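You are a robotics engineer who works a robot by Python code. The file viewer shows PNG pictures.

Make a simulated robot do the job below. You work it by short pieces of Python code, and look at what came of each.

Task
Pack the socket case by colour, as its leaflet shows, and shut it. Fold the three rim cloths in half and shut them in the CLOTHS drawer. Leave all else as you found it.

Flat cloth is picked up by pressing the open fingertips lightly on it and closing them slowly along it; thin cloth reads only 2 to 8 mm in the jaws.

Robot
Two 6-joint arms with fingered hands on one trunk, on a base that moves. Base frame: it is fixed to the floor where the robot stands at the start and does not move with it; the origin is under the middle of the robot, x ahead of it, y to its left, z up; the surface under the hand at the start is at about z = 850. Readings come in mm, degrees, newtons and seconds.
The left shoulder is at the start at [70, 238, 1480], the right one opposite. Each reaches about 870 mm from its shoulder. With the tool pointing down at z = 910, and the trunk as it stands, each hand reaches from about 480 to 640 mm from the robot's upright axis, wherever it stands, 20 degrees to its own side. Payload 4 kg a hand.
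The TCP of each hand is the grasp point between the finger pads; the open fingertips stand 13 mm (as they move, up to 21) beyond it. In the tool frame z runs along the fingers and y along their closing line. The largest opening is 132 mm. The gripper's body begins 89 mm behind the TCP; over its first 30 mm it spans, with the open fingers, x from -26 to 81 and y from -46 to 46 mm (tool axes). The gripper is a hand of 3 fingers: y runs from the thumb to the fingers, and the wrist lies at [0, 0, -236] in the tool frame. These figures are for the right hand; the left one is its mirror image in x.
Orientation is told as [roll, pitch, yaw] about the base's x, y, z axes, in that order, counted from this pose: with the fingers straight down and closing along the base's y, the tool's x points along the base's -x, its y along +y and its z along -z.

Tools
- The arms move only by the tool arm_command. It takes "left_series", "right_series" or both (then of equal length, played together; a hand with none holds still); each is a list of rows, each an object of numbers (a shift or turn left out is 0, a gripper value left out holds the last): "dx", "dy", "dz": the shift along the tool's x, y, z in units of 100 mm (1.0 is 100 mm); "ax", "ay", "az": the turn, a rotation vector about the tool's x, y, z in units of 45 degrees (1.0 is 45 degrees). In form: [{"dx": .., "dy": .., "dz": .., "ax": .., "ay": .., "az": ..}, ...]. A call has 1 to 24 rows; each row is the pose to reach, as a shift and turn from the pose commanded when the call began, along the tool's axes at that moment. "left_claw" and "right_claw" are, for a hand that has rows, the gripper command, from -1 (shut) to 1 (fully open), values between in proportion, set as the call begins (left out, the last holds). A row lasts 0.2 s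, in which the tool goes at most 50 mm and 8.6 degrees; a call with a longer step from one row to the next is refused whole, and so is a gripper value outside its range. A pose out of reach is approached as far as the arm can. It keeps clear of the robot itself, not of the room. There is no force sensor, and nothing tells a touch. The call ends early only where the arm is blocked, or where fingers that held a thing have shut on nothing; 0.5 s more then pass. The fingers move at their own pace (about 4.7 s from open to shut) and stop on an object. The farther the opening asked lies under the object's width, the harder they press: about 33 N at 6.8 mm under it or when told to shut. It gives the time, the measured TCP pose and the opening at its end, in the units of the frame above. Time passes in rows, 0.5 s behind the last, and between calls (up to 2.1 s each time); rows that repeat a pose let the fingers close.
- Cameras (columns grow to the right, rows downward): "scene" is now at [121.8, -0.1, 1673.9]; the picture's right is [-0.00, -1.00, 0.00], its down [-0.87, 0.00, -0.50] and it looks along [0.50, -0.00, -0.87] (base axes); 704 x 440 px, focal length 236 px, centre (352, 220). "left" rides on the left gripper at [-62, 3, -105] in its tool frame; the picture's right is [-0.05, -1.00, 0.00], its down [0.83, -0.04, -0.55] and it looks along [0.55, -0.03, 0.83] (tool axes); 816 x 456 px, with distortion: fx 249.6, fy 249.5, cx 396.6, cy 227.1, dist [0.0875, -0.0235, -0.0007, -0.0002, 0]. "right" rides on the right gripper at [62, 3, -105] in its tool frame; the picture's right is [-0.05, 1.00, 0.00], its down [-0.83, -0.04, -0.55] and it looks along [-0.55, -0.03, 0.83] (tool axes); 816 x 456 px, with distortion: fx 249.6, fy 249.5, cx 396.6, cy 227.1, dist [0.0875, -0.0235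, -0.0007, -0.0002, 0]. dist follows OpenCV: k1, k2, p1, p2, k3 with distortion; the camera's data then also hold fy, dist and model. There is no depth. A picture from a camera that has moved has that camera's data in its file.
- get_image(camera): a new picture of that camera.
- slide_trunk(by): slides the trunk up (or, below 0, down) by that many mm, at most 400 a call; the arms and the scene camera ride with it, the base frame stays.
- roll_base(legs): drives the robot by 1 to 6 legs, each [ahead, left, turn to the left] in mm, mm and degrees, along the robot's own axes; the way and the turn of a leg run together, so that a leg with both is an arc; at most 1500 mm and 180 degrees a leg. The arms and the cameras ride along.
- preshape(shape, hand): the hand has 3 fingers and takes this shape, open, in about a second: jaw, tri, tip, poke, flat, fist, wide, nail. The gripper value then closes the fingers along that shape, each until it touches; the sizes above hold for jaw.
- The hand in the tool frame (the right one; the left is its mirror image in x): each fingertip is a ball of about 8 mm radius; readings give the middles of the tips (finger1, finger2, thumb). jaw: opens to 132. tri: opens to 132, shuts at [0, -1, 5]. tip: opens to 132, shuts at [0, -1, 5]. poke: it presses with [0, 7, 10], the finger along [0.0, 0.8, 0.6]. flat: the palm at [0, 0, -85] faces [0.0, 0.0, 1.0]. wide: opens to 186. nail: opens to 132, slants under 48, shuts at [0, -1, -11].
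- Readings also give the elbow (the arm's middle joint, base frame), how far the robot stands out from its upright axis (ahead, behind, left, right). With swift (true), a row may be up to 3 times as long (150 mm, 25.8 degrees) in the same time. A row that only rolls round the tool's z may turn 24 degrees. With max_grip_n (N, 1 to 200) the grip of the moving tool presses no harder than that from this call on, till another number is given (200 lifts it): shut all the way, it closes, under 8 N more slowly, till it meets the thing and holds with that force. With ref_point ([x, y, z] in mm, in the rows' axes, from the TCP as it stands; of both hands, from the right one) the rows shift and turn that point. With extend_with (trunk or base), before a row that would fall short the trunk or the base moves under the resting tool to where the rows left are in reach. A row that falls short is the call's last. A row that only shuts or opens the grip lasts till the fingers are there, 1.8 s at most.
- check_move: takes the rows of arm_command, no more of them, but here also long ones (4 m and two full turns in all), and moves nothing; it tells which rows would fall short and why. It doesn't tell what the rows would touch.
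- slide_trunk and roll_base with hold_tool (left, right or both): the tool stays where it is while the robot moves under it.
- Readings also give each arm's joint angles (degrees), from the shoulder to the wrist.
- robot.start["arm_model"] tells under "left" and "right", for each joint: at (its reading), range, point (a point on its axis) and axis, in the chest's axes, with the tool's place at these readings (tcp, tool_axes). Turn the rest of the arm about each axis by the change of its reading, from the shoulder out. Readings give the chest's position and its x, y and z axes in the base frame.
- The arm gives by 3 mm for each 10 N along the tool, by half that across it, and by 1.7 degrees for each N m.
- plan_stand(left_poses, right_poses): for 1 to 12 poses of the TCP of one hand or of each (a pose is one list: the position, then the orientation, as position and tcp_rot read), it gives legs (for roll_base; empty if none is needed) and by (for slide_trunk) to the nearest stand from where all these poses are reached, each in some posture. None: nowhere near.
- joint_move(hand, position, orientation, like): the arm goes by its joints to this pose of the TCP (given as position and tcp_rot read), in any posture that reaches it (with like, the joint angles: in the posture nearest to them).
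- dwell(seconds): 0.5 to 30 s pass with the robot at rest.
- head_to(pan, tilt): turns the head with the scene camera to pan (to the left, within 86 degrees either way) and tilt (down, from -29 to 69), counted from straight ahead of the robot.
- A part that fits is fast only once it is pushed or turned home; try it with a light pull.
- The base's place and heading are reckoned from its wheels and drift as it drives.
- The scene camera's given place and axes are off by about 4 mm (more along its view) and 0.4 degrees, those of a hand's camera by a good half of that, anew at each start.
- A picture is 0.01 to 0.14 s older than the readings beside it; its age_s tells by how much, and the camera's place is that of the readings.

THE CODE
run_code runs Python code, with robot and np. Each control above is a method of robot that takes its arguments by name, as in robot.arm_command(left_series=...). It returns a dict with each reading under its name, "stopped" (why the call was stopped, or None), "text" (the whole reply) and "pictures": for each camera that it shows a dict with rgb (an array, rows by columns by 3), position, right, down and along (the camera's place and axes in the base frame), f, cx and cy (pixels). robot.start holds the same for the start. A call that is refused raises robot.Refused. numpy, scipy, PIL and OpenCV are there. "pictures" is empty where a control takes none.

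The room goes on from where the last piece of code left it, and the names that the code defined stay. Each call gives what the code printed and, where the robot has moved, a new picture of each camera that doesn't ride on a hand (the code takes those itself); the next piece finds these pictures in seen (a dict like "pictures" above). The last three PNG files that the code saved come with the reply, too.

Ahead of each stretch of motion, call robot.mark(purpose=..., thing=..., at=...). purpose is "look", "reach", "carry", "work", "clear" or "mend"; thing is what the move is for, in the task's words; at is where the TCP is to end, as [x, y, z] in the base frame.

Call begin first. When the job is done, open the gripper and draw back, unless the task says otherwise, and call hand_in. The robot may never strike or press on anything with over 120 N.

Request:
begin()

```text
The code runs in /workdir/runs/start0.
time: 0.0
left_position: [442.9, 207.2, 1028.8]
left_tcp_rot: [0.0, 0.1, 0.1]
left_grip_width: 131.8
left_shape: jaw
left_fingertips: [[-11.4, 73.6, 5.3], [13.1, 73.9, 5.2], [0.4, -74.4, 3.8]]
left_joint angles: [7.1, -6.7, 0.0, 106.6, -7.2, -113.5, 88.0]
left_elbow: [139.0, 200.0, 1168.0]
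right_position: [586.4, -203.0, 1059.4]
right_tcp_rot: [0.0, 0.1, 0.0]
right_grip_width: 131.8
right_shape: jaw
right_fingertips: [[12.3, 73.6, 5.4], [-12.0, 73.8, 5.2], [-0.2, -74.1, 3.3]]
right_joint angles: [34.0, -4.5, 0.0, 73.3, -3.9, -107.4, -88.6]
right_elbow: [274.0, -212.0, 1232.0]
trunk travel left (down, up): [-925.0, 15.0]
robot x, y, heading: [1.1, 0.7, 0.2]
stands out: [620.0, 240.0, 300.0, 300.0]
chest position: [3.9, 0.0, 1479.5]
chest axes: [[1.0, 0.0, -0.0026], [0.0, 1.0, 0.0], [0.0026, 0.0, 1.0]]
head pan, tilt: [-0.1, 60.0]
at 0 s; pictures: scene
```

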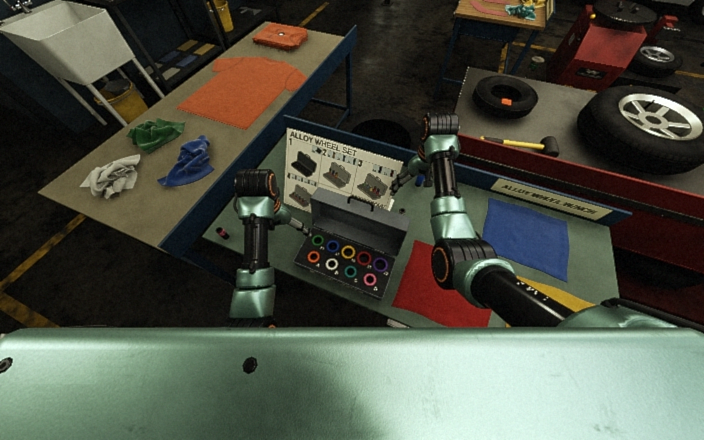

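```python
from PIL import Image
import json
print(robot.start.keys())
for k,v in robot.start.items():
    if k not in('pictures',): print(k, v if k!='text' else '')
def save(p,name,scale=1,crop=None):
    im=Image.fromarray(np.asarray(p['rgb']).astype(np.uint8))
    if crop: im=im.crop(crop)
    if scale!=1: im=im.resize((int(im.width*scale),int(im.height*scale)),Image.LANCZOS)
    im.save(name)
P={}
for c in ['scene','left','right']:
    r=robot.get_image(camera=c)
    P[c]=r['pictures'][c]
    print({k:v for k,v in P[c].items() if k!='rgb'})
save(P['scene'],'s.png',2.5); save(P['left'],'l.png',2); save(P['right'],'r.png',2)
```

```text
dict_keys(['stopped', 'text', 'time', 'left_position', 'left_tcp_rot', 'left_grip_width', 'left_shape', 'left_fingertips', 'left_joint angles', 'left_elbow', 'right_position', 'right_tcp_rot', 'right_grip_width', 'right_shape', 'right_fingertips', 'right_joint angles', 'right_elbow', 'trunk travel left (down, up)', 'robot x, y, heading', 'stands out', 'chest position', 'chest axes', 'head pan, tilt', 'pictures', 'arm_model'])
stopped None
text 
time 0.0
left_position [442.9, 207.2, 1028.8]
left_tcp_rot [0.0, 0.1, 0.1]
left_grip_width 131.8
left_shape jaw
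left_fingertips [[-11.4, 73.6, 5.3], [13.1, 73.9, 5.2], [0.4, -74.4, 3.8]]
left_joint angles [7.1, -6.7, 0.0, 106.6, -7.2, -113.5, 88.0]
left_elbow [139.0, 200.0, 1168.0]
right_position [586.4, -203.0, 1059.4]
right_tcp_rot [0.0, 0.1, 0.0]
right_grip_width 131.8
right_shape jaw
right_fingertips [[12.3, 73.6, 5.4], [-12.0, 73.8, 5.2], [-0.2, -74.1, 3.3]]
right_joint angles [34.0, -4.5, 0.0, 73.3, -3.9, -107.4, -88.6]
right_elbow [274.0, -212.0, 1232.0]
trunk travel left (down, up) [-925.0, 15.0]
robot x, y, heading [1.1, 0.7, 0.2]
stands out [620.0, 240.0, 300.0, 300.0]
chest position [3.9, 0.0, 1479.5]
chest axes [[1.0, 0.0, -0.0026], [0.0, 1.0, 0.0], [0.0026, 0.0, 1.0]]
head pan, tilt [-0.1, 60.0]
arm_model {'left': {'at': [7.08, -6.72, 0.0, 106.62, -7.24, -113.51, 87.99], 'range': [[-66.0, 170.0], [-23.0, 147.0], [0.0, 0.0], [2.0, 144.0], [-164.0, 164.0], [-115.0, 115.0], [-172.0, 172.0]], 'point': [[66.1, 167.9, 0.6], [66.1, 237.7, 0.6], [78.1, 226.4, -94.1], [135.9, 200.2, -311.4], [240.3, 200.2, -298.0], [436.5, 207.4, -211.6], [436.8, 207.4, -266.6]], 'axis': [[0.0, -1.0, 0.0], [0.992, 0.0, 0.1259], [0.0, 0.0, 0.0], [-0.0147, -0.9931, 0.1161], [-0.9148, -0.0335, -0.4025], [0.0363, -0.9993, 0.0007], [-0.004, 0.0005, 1.0]], 'slides': [False, False, False, False, False, False, False], 'tcp': [437.5, 207.3, -448.0], 'tool_axes': [[-1.0, -0.0012, -0.004], [-0.0012, 1.0, -0.0005], [0.004, -0.0005, -1.0]]}, 'right': {'at': [34.03, -4.52, 0.0, 73.32, -3.93, -107.37, -88.6], 'range': [[-66.0, 170.0], [-23.0, 147.0], [0.0, 0.0], [2.0, 144.0], [-164.0, 164.0], [-115.0, 115.0], [-172.0, 172.0]], 'point': [[66.1, -167.9, 0.6], [66.1, -237.7, 0.6], [120.0, -230.1, -78.7], [270.4, -212.4, -246.9], [375.6, -207.9, -244.9], [580.0, -203.0, -180.2], [580.2, -203.0, -235.2]], 'axis':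 [[0.0, -1.0, 0.0], [-0.8272, 0.0, -0.5619], [0.0, 0.0, 0.0], [0.0443, -0.9969, -0.0652], [0.9532, 0.0226, 0.3015], [0.0237, -0.9997, 0.0001], [0.0032, -0.0001, -1.0]], 'slides': [False, False, False, False, False, False, False], 'tcp': [580.8, -203.0, -416.6], 'tool_axes': [[-1.0, 0.0008, -0.0032], [0.0008, 1.0, -0.0001], [0.0032, -0.0001, -1.0]]}}
{'position': array([ 1.2180e+02, -1.0000e-01,  1.6739e+03]), 'right': array([-0.0019, -1.    ,  0.    ]), 'down': array([-0.8669,  0.0016, -0.4984]), 'along': array([ 0.4984, -0.0009, -0.8669]), 'f': 236.2, 'cx': 352.0, 'cy': 220.0, 'age_s': 0.025}
{'position': array([ 505.3,  210.1, 1133.4]), 'right': array([ 5.420e-02, -9.985e-01,  5.000e-04]), 'down': array([-0.8297, -0.0448,  0.5564]), 'along': array([-0.5555, -0.0306, -0.8309]), 'f': 249.6, 'cx': 396.6, 'cy': 227.1, 'fy': 249.5, 'dist': array([ 0.0875, -0.0235, -0.0007, -0.0002,  0.    ]), 'model': 'radial', 'age_s': 0.04}
{'position': array([ 523.3, -199. , 1164.7]), 'right': array([ 5.200e-02,  9.986e-01, -1.000e-04]), 'down': array([ 0.832 , -0.0432,  0.5531]), 'along': array([ 0.5524, -0.0288, -0.833 ]), 'f': 249.6, 'cx': 396.6, 'cy': 227.1, 'fy': 249.5, 'dist': array([ 0.0875, -0.0235, -0.0007, -0.0002,  0.    ]), 'model': 'radial', 'age_s': 0.023}
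at 0 s; pictures: s.png, l.png, r.png
```

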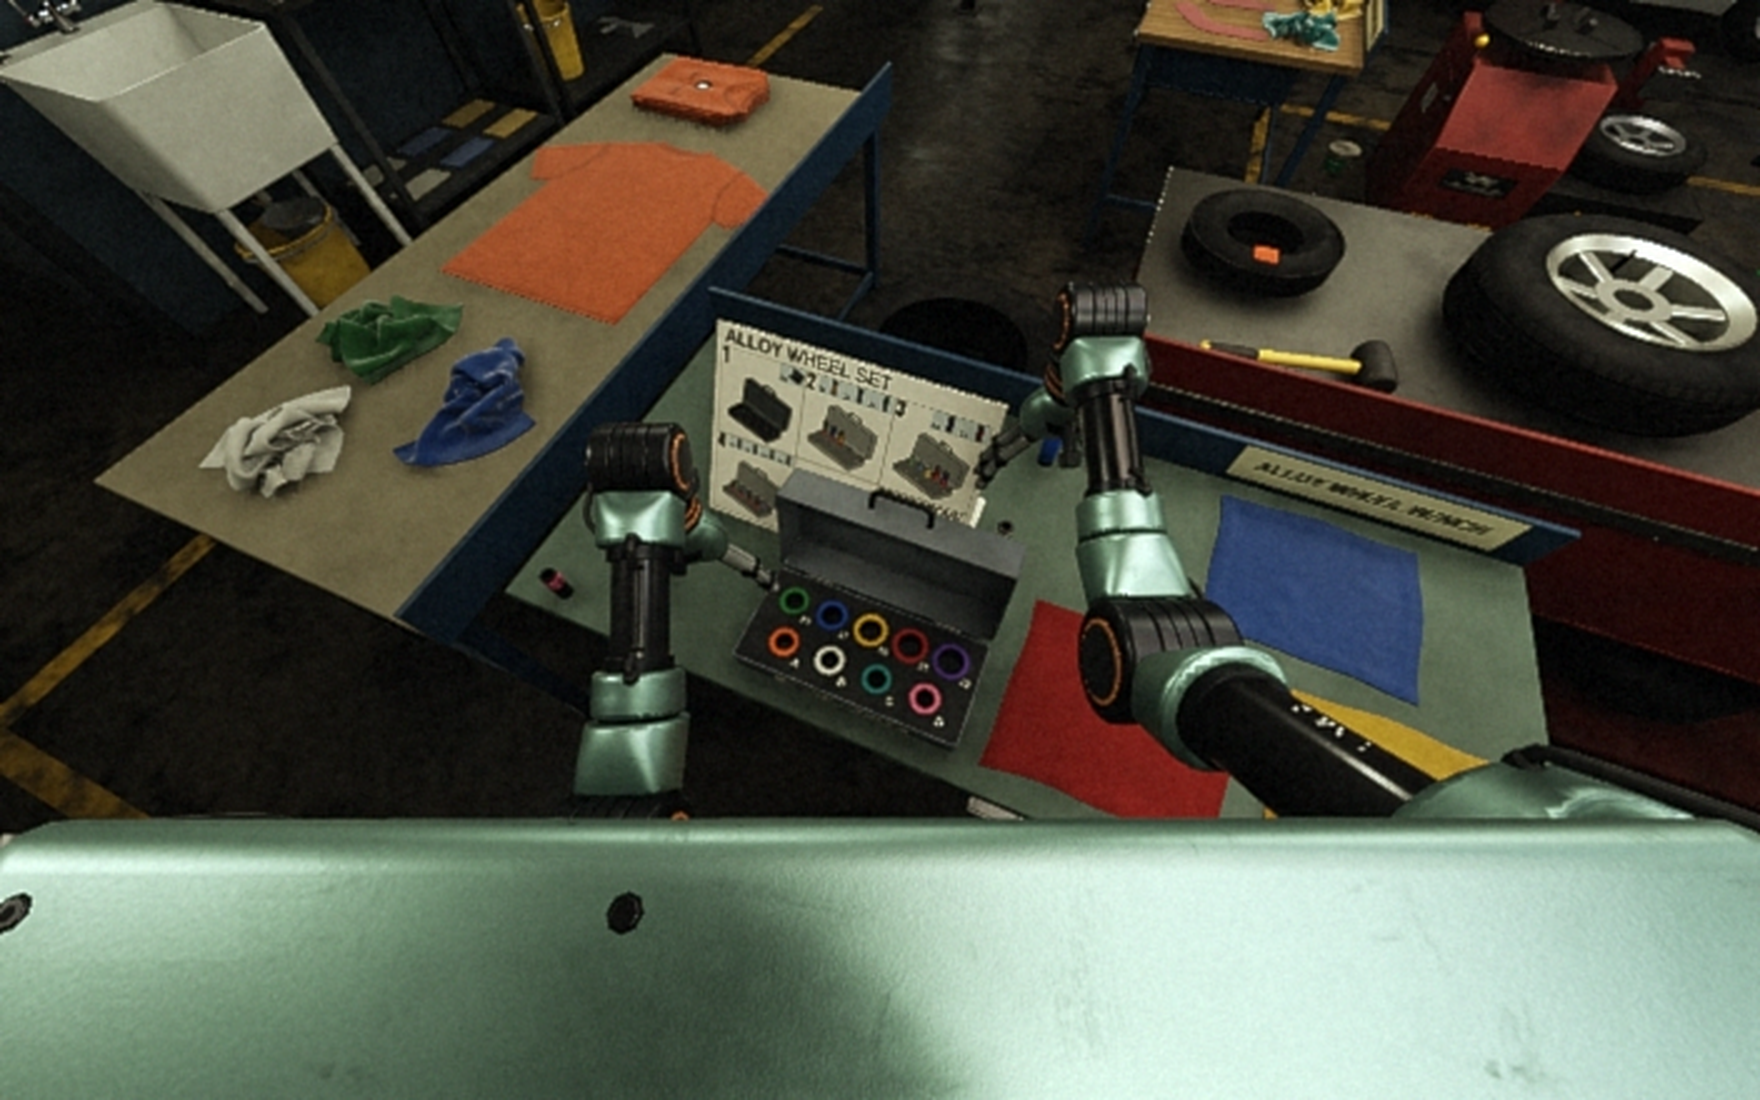

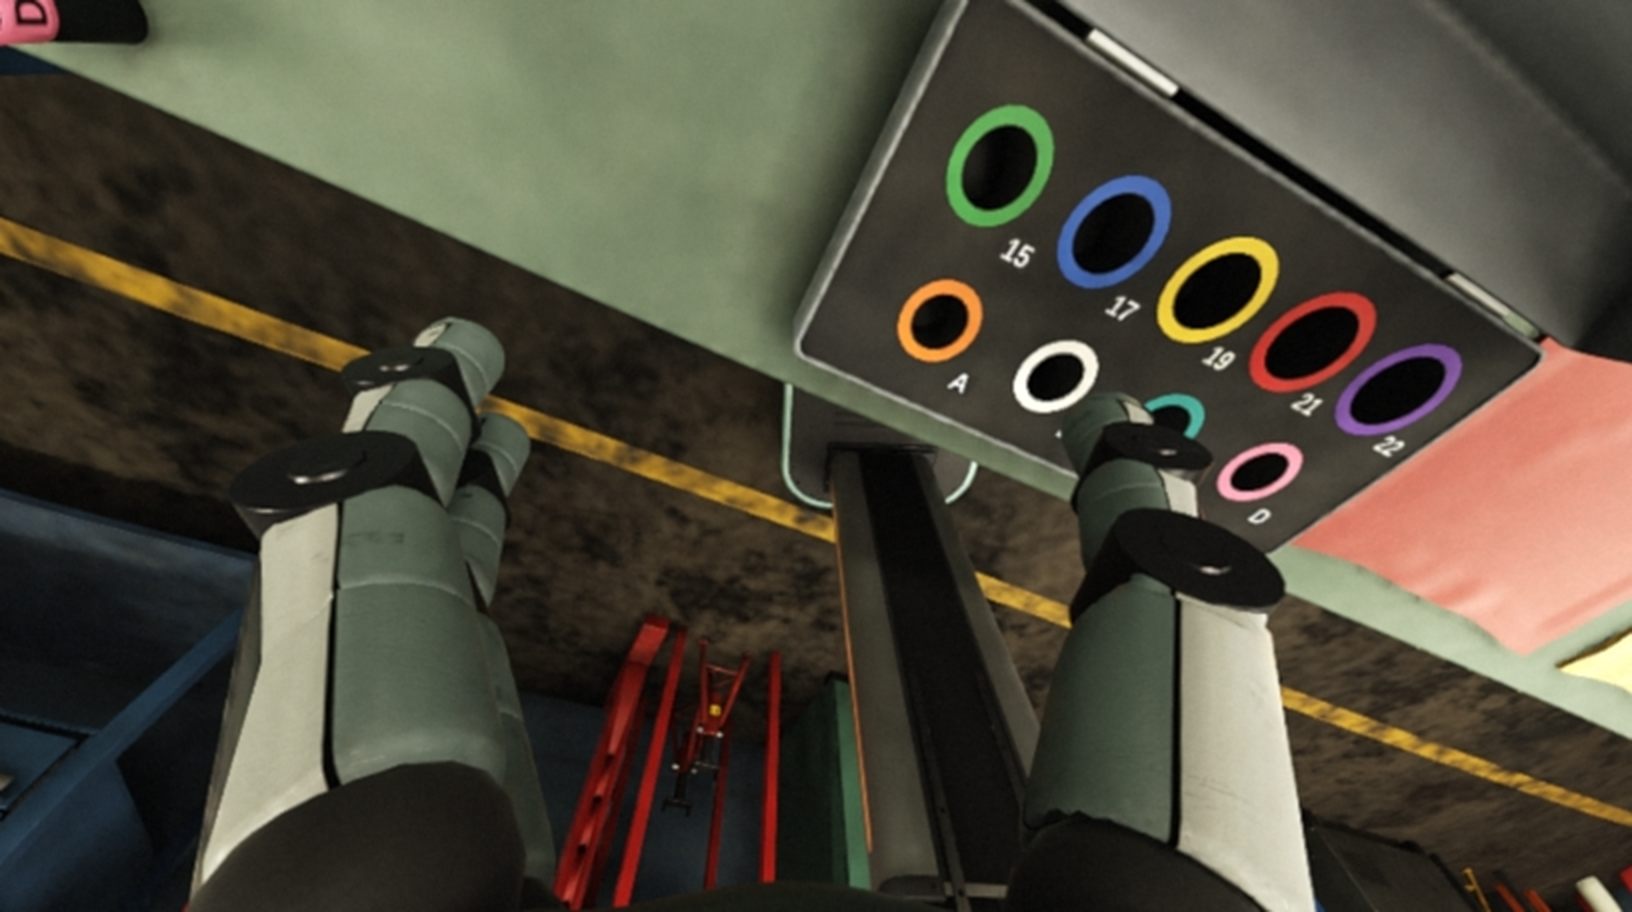

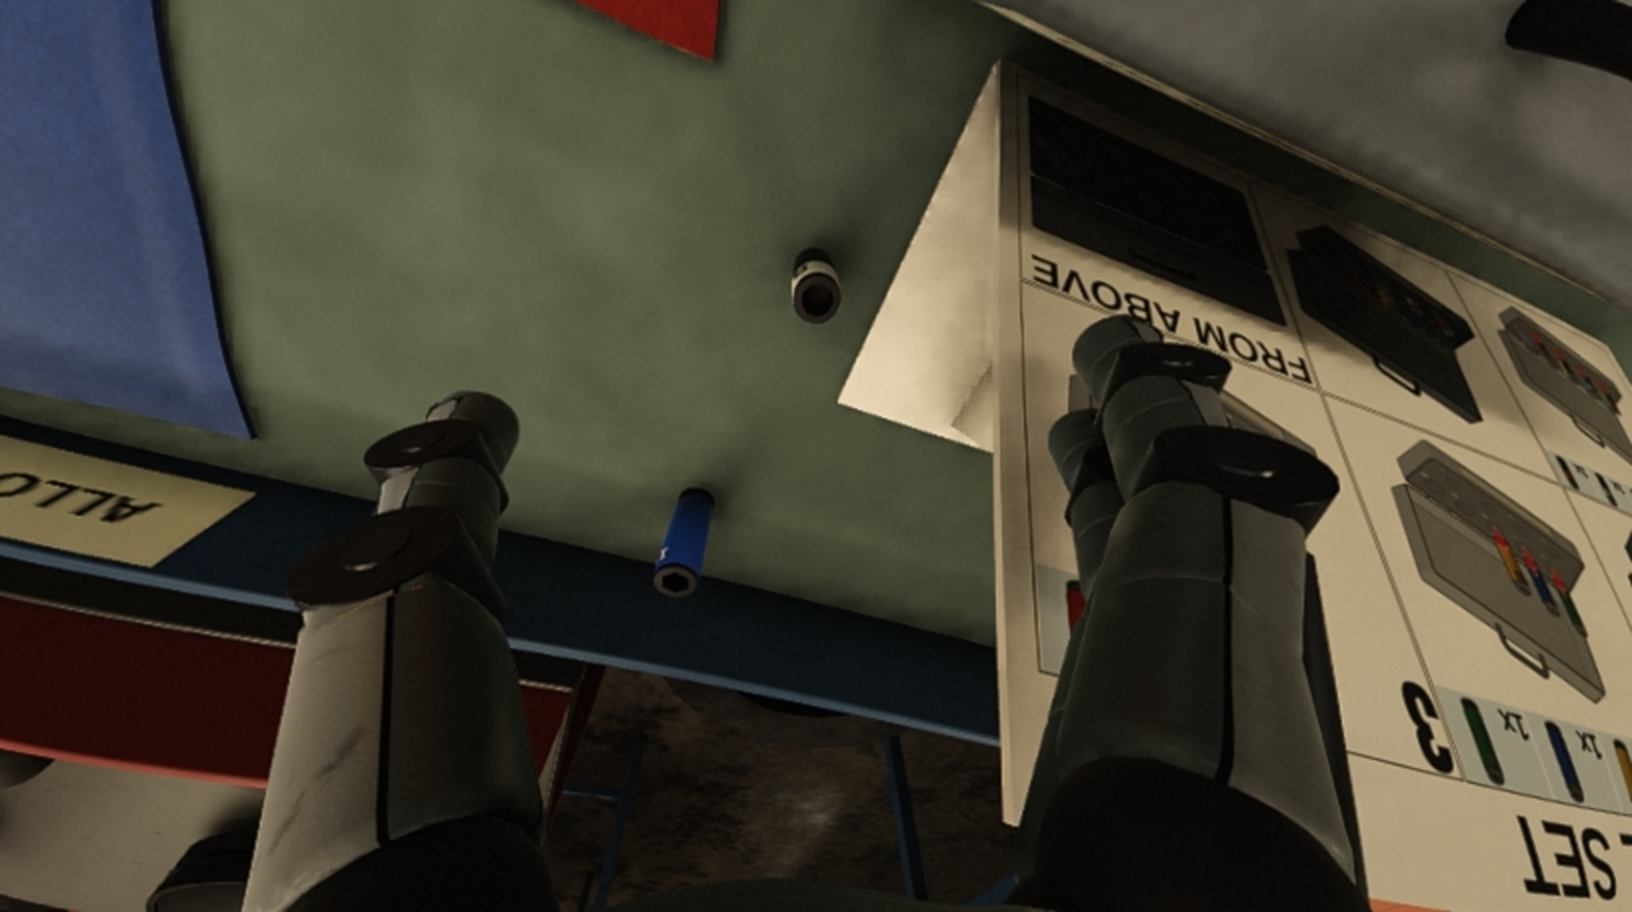

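```python
save(P['scene'],'a.png',8,(270,115,430,235)); save(P['scene'],'b.png',5,(180,100,440,330)); save(P['scene'],'c.png',5,(380,100,660,335))
```

```text
at 0 s; pictures: a.png, b.png, c.png
```

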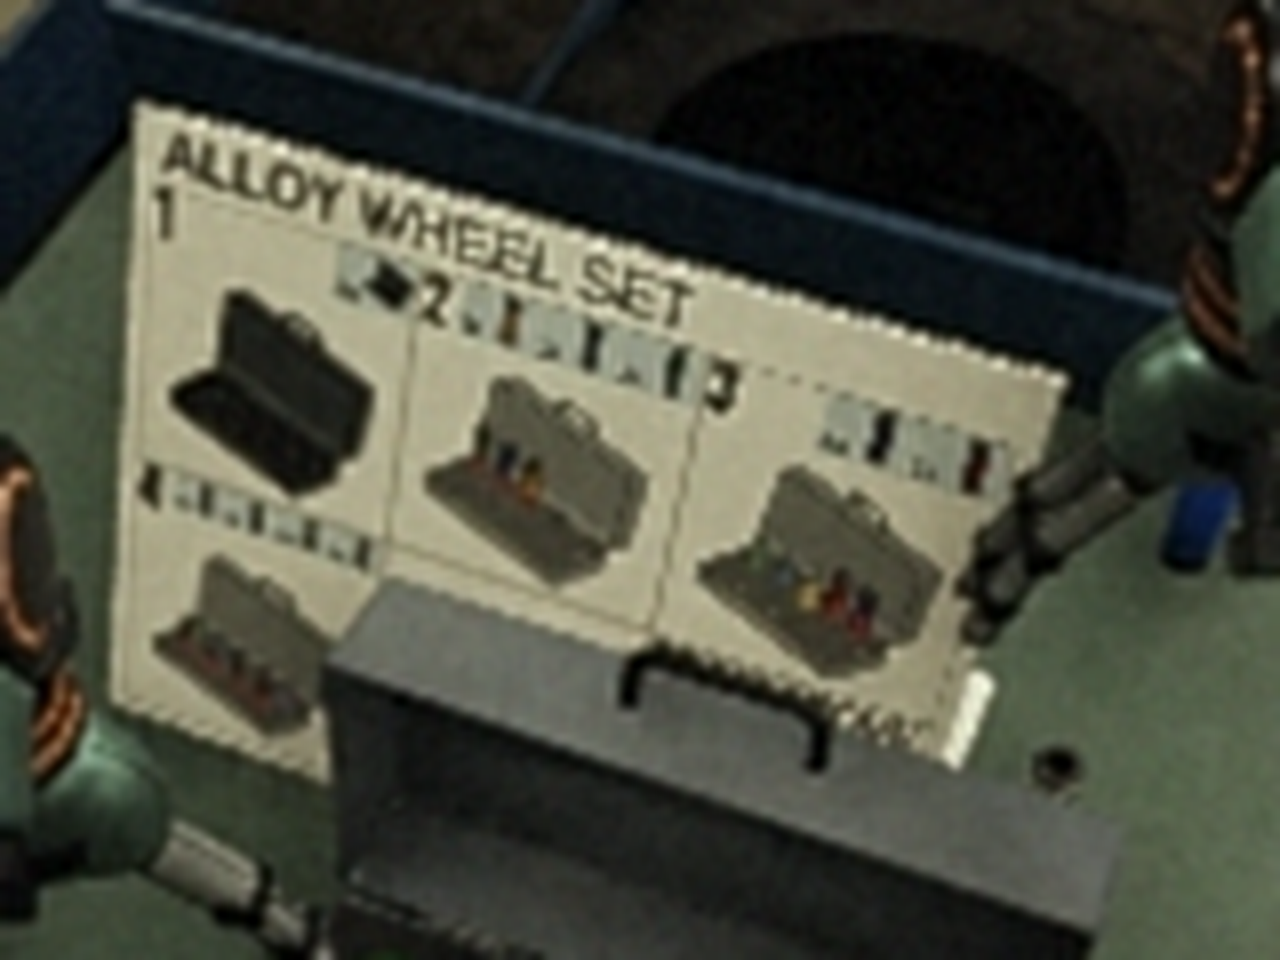

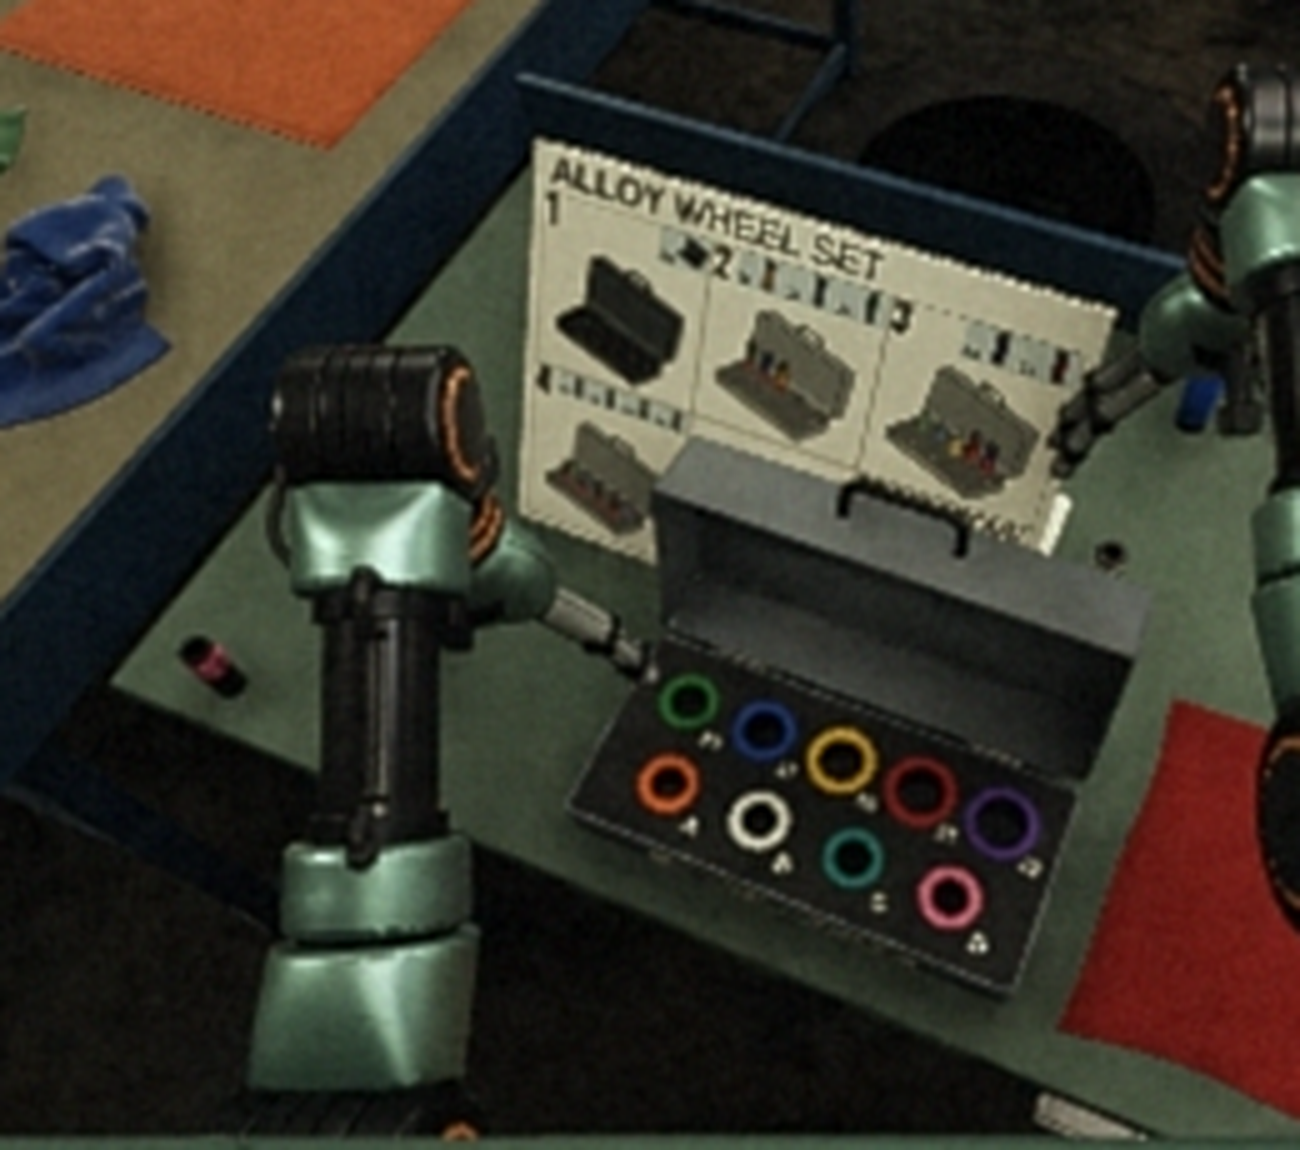

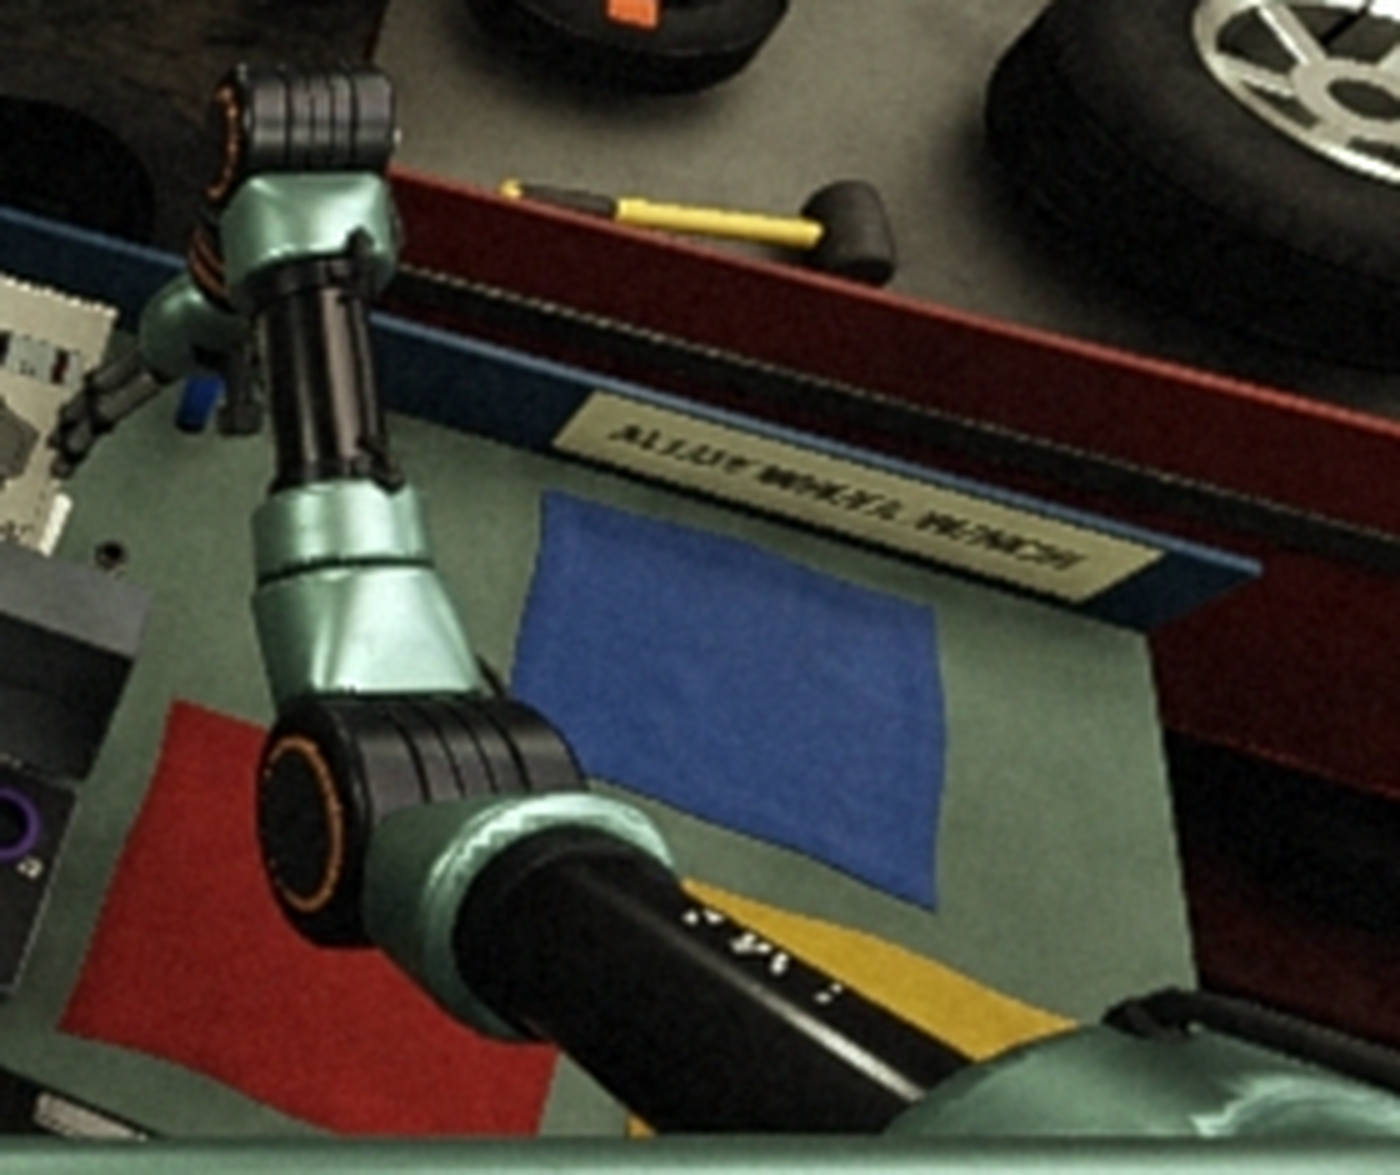

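```python
import cv2
from scipy.spatial.transform import Rotation as Rot
np.set_printoptions(precision=1,suppress=True)
def ray(p,u,v):
    if 'dist' in p:
        K=np.array([[p['f'],0,p['cx']],[0,p['fy'],p['cy']],[0,0,1]])
        x,y=cv2.undistortPointsIter(np.array([[[u,v]]],float),K,np.array(p['dist'],float),None,None,(3,100,1e-9))[0,0]
    else:
        x,y=(u-p['cx'])/p['f'],(v-p['cy'])/p['f']
    d=np.array(p['right'])*x+np.array(p['down'])*y+np.array(p['along'])
    return np.array(p['position'],float),d/np.linalg.norm(d)
def onz(p,u,v,z):
    o,d=ray(p,u,v); return o+d*(z-o[2])/d[2]
def proj(p,X):
    X=np.array(X,float)-np.array(p['position'])
    c=np.array([X@p['right'],X@p['down'],X@p['along']])
    x,y=c[0]/c[2],c[1]/c[2]
    if 'dist' in p:
        k1,k2,p1,p2,k3=p['dist']; r2=x*x+y*y; k=1+k1*r2+k2*r2*r2+k3*r2**3
        x,y=x*k+2*p1*x*y+p2*(r2+2*x*x), y*k+p1*(r2+2*y*y)+2*p2*x*y
        return np.array([p['f']*x+p['cx'],p['fy']*y+p['cy']])
    return np.array([p['f']*x+p['cx'],p['f']*y+p['cy']])
def tri(*obs):
    A=np.zeros((3,3));b=np.zeros(3);R=[]
    for p,u,v in obs:
        o,d=ray(p,u,v);M=np.eye(3)-np.outer(d,d);A+=M;b+=M@o;R.append((o,M))
    X=np.linalg.solve(A,b)
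    return X,[round(float(np.linalg.norm(M@(X-o))),1) for o,M in R]
S0,L0,R0=P['scene'],P['left'],P['right']
for n,(u,v) in dict(FL=(506,593),BR=(1523,565),fr=(970,790),r2=(1548,742),pink=(556,583),bluec1=(1222,497),bluec2=(1417,553),bluec3=(1418,705),red1=(1036,601),red2=(980,763)).items():
    print(n,onz(S0,u/2.5,v/2.5,850))
print('green',tri((S0,180+690/5,100+701/5),(L0,1001/2,165/2)))
print('pink',tri((S0,180+951/5,100+898/5),(L0,1260/2,471/2)))
print('orange',tri((S0,180+668/5,100+785/5),(L0,940/2,320/2)))
print('purple',tri((S0,180+1002/5,100+823/5),(L0,1398/2,390/2)))
print('red corner',tri((S0,1036/2.5,601/2.5),(R0,714/2,60/2)))
print('blue corner',tri((S0,1222/2.5,497/2.5),(R0,254/2,438/2)))
print('white top',tri((S0,270+1056/8,115+766/8),(R0,817/2,297/2)))
```

```text
FL [520.  576.9 850. ]
BR [  566.1 -1020.9   850. ]
fr [ 234.1 -117.7  850. ]
r2 [ 293.5 -906.2  850. ]
pink [537.1 504.4 850. ]
bluec1 [ 698.1 -581.5  850. ]
bluec2 [ 588.3 -862.7  850. ]
bluec3 [ 344.  -752.9  850. ]
red1 [ 504.8 -240.   850. ]
red2 [ 267.7 -133.7  850. ]
green (array([489.6, 123.1, 887.4]), [0.9, 0.9])
pink (array([344.2, -62.7, 890.2]), [2.1, 2.1])
orange (array([424.4, 133.6, 887.8]), [1.2, 1.2])
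purple (array([ 396.6, -100. ,  890.4]), [2.4, 2.4])
red corner (array([ 502.1, -236.7,  856.6]), [1.4, 1.4])
blue corner (array([ 696.9, -579.9,  852.9]), [0.7, 0.7])
white top (array([ 596.6, -190.6,  916.8]), [0.7, 0.7])
at 0 s; pictures: none, as the robot has not moved
```

```python
im=np.asarray(R0['rgb']).astype(float)/255
im=(im**0.55*255).astype(np.uint8)
Image.fromarray(im).crop((480,0,816,456)).rotate(180).resize((336*3,456*3),Image.LANCZOS).save('a.png')
print(tri((S0,270+1068/8,115+378/8),(R0,1012/2,826/2)))
```

```text
(array([ 648.8, -161.9, 1118.9]), [1.9, 1.9])
at 0 s; pictures: a.png
```

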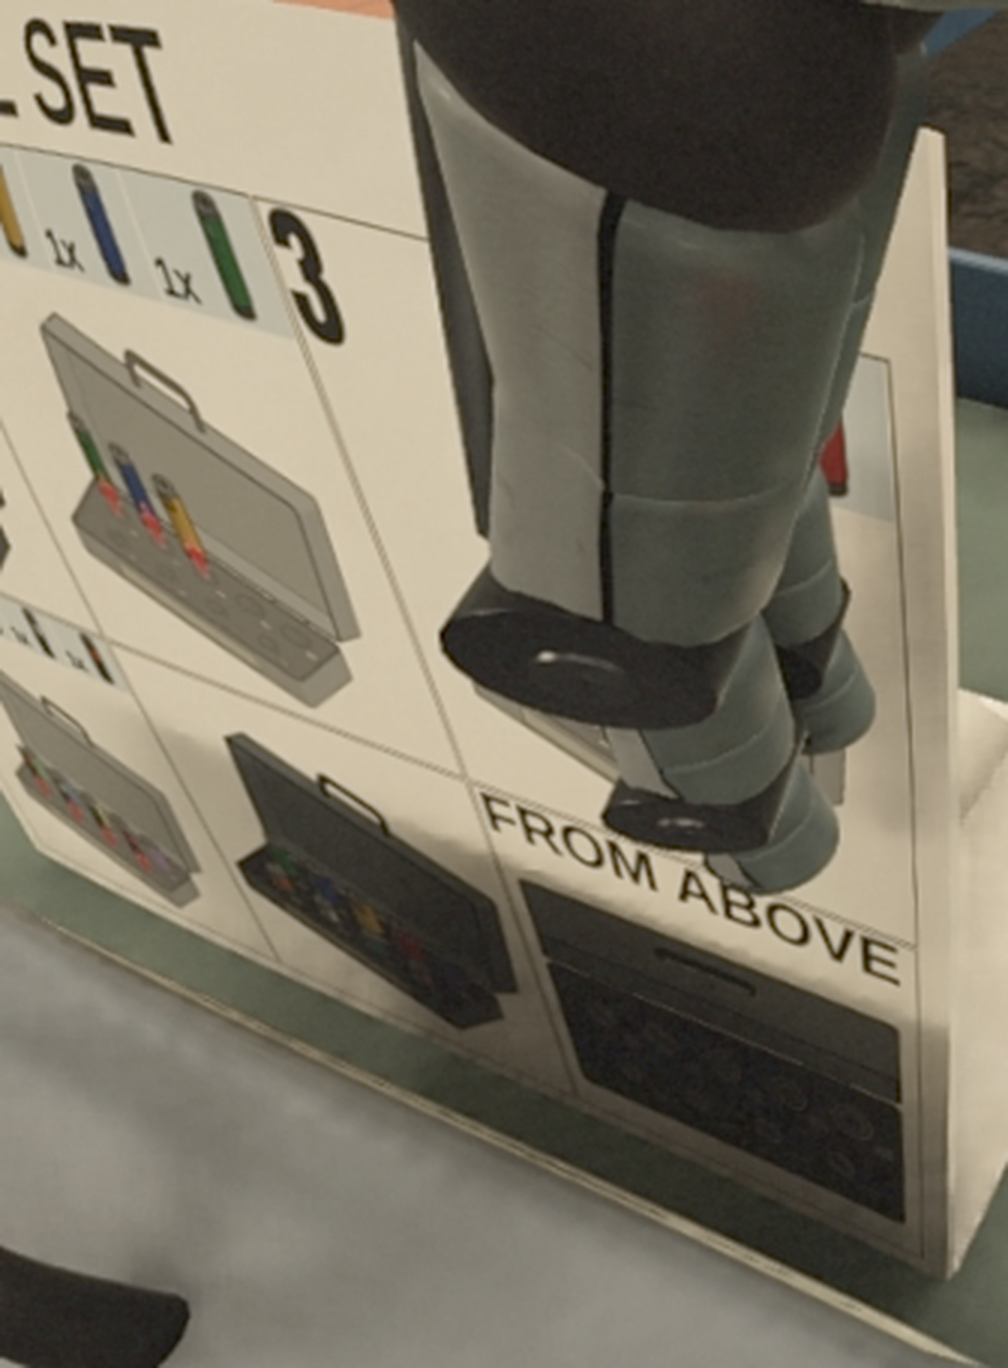

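```python
robot.mark(purpose="look",thing="sockets and the CLOTHS drawer",at=[586,-203,1059])
r=robot.head_to(pan=-55,tilt=55)
print(r['text'][:300]); print(r['pictures'].keys())
S1=robot.get_image(camera='scene')['pictures']['scene']
save(S1,'s.png',2.5)
```

```text
time: 1.6
left_position: [443.1, 207.3, 1028.9]
left_tcp_rot: [0.0, 0.1, 0.1]
left_grip_width: 131.8
left_shape: jaw
left_fingertips: [[-11.4, 73.6, 5.3], [13.1, 73.9, 5.2], [0.4, -74.4, 3.8]]
left_joint angles: [7.2, -6.7, 0.0, 106.6, -7.2, -113.6, 88.0]
left_elbow: [139.0, 200.0, 1168.0]
right_pos
dict_keys([])
at 2 s; pictures: scene, s.png
```

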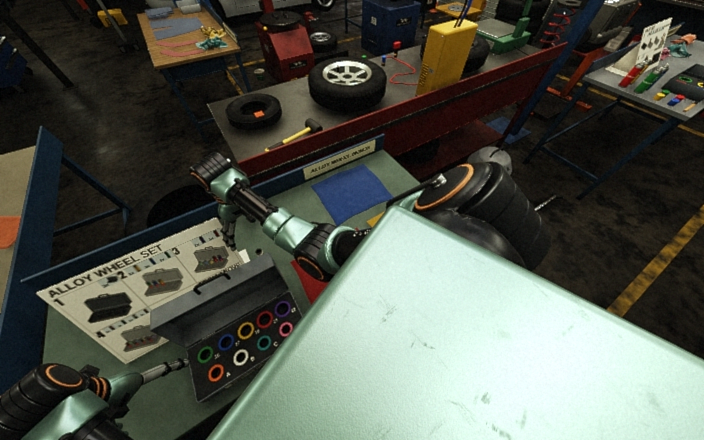

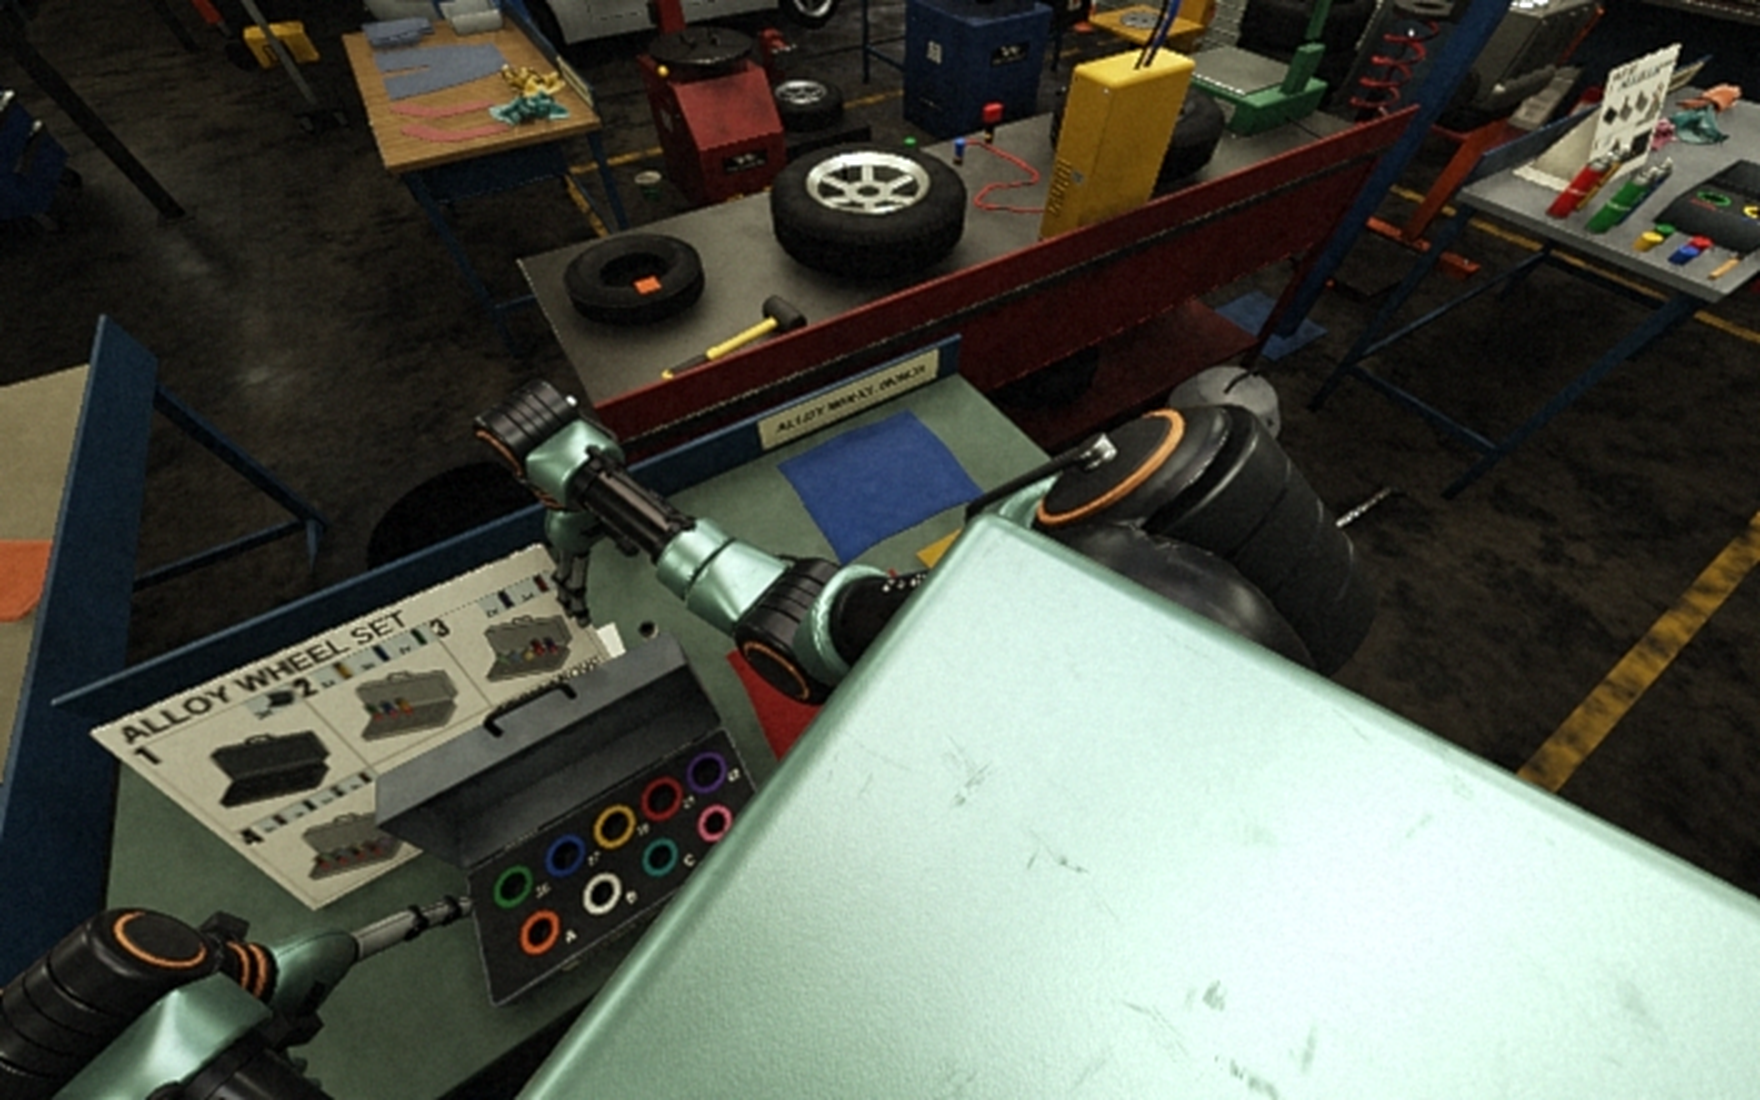

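```python
from scipy.optimize import least_squares
AM=robot.start['arm_model']
def fk(hand,q,full=False):
    m=AM[hand]; R=np.eye(3); t=np.zeros(3); pts=[]
    for i in range(7):
        ax=np.array(m['axis'][i],float); p=np.array(m['point'][i],float)
        pts.append(R@p+t)
        if np.linalg.norm(ax)<.5: continue
        Ri=Rot.from_rotvec(ax/np.linalg.norm(ax)*np.radians(q[i]-m['at'][i])).as_matrix()
        t=R@(p-Ri@p)+t; R=R@Ri
    X=R@np.array(m['tcp'])+t; T=R@np.array(m['tool_axes']).T
    return (X,T,pts) if full else (X,T)
R_0=np.diag([-1.,1,-1])
def rpy2R(r): return Rot.from_euler('xyz',r,degrees=True).as_matrix()@R_0
def R2rpy(R): return Rot.from_matrix(R@R_0.T).as_euler('xyz',degrees=True)
IDX=[0,1,3,4,5,6]
def ik(hand,X,T,q0=None):
    m=AM[hand]; rg=np.array(m['range'])[IDX]
    q0=np.array(m['at'] if q0 is None else q0,float)
    def f(z):
        q=np.zeros(7);q[IDX]=z; x,t=fk(hand,q)
        return np.r_[x-X,300*Rot.from_matrix(t@T.T).as_rotvec()]
    s=least_squares(f,np.clip(q0[IDX],rg[:,0]+.01,rg[:,1]-.01),bounds=(rg[:,0],rg[:,1]),max_nfev=60)
    q=np.zeros(7);q[IDX]=s.x
    return q,np.linalg.norm(s.fun)
for z in (860,950,1030,1100):
    print('z',z)
    for y in (150,0,-100,-240,-400):
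        out=[]
        for x in range(250,751,50):
            q,e=ik('right',np.array([x-4,y,z-1479.5]),R_0)
            out.append('%d%s'%(x,'+' if e<1 else '-'))
        print(y,' '.join(o for o in out if o[-1]=='+'))
th=np.radians(-22.4); Av=np.array([np.cos(th),np.sin(th),0]); Lv=np.array([-np.sin(th),np.cos(th),0])
def B(X): return np.array([X@Av,X@Lv,X[2]])
def W(a,l,z): return Av*a+Lv*l+np.array([0,0,z])
def projN(p,X):
    X=X-np.array(p['position']); c=np.stack([X@p['right'],X@p['down'],X@p['along']],-1)
    x,y=c[...,0]/c[...,2],c[...,1]/c[...,2]; bad=c[...,2]<=1
    fy=p.get('fy',p['f'])
    if 'dist' in p:
        k1,k2,p1,p2,k3=p['dist']; r2=x*x+y*y; k=1+k1*r2+k2*r2*r2+k3*r2**3; bad|=r2>3.6
        x,y=x*k+2*p1*x*y+p2*(r2+2*x*x), y*k+p1*(r2+2*y*y)+2*p2*x*y
    u,v=p['f']*x+p['cx'],fy*y+p['cy']; u[bad]=-9; v[bad]=-9
    return u,v
def ortho(p,a0,a1,l0,l1,z,s=1.0,grid=100,gam=1):
    a=np.arange(a1,a0,-1/s); l=np.arange(l1,l0,-1/s); aa,ll=np.meshgrid(a,l,indexing='ij')
    X=aa[...,None]*Av+ll[...,None]*Lv+np.array([0,0,z])
    u,v=projN(p,X)
    im=cv2.remap(np.asarray(p['rgb']).astype(np.uint8),(u-.5).astype(np.float32),(v-.5).astype(np.float32),cv2.INTER_CUBIC)
    if gam!=1: im=((im/255.)**gam*255).astype(np.uint8)
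    im=np.ascontiguousarray(im)
    if grid:
        ov=im.copy()
        for g in range(int(np.ceil(a0/grid))*grid,int(a1)+1,grid):
            y=int(round((a1-g)*s)); cv2.line(ov,(0,y),(im.shape[1],y),(255,255,255),1); cv2.putText(im,str(g),(2,y-2),0,.4,(255,255,0),1);cv2.putText(ov,str(g),(2,y-2),0,.4,(255,255,0),1)
        for g in range(int(np.ceil(l0/grid))*grid,int(l1)+1,grid):
            x=int(round((l1-g)*s)); cv2.line(ov,(x,0),(x,im.shape[0]),(255,255,255),1); cv2.putText(im,str(g),(x+2,12),0,.4,(255,255,0),1);cv2.putText(ov,str(g),(x+2,12),0,.4,(255,255,0),1)
        im=cv2.addWeighted(ov,.25,im,.75,0)
    return im
Image.fromarray(np.vstack([ortho(S0,150,950,-800,800,850,.8),ortho(S1,150,950,-800,800,850,.8)])).save('a.png')
Image.fromarray(np.vstack([ortho(L0,150,950,-800,800,850,.8),ortho(R0,150,950,-800,800,850,.8)])).save('b.png')
```

```text
z 860
150 
0 
-100 350+ 400+ 450+ 500+ 550+
-240 250+ 300+ 350+ 400+ 450+ 500+ 550+
-400 250+ 300+ 350+ 400+ 450+ 500+ 550+
z 950
150 
0 
-100 450+ 500+ 550+ 600+
-240 250+ 300+ 350+ 400+ 450+ 500+ 550+ 600+
-400 250+ 300+ 350+ 400+ 450+ 500+ 550+ 600+
z 1030
150 
0 
-100 500+ 550+ 600+ 650+
-240 250+ 300+ 350+ 400+ 450+ 500+ 550+ 600+ 650+
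-400 300+ 350+ 400+ 450+ 500+ 550+ 600+ 650+
z 1100
150 
0 
-100 550+ 600+ 650+
-240 600+ 650+
-400 350+ 400+ 450+ 500+ 550+ 600+ 650+
at 2 s; pictures: a.png, b.png
```

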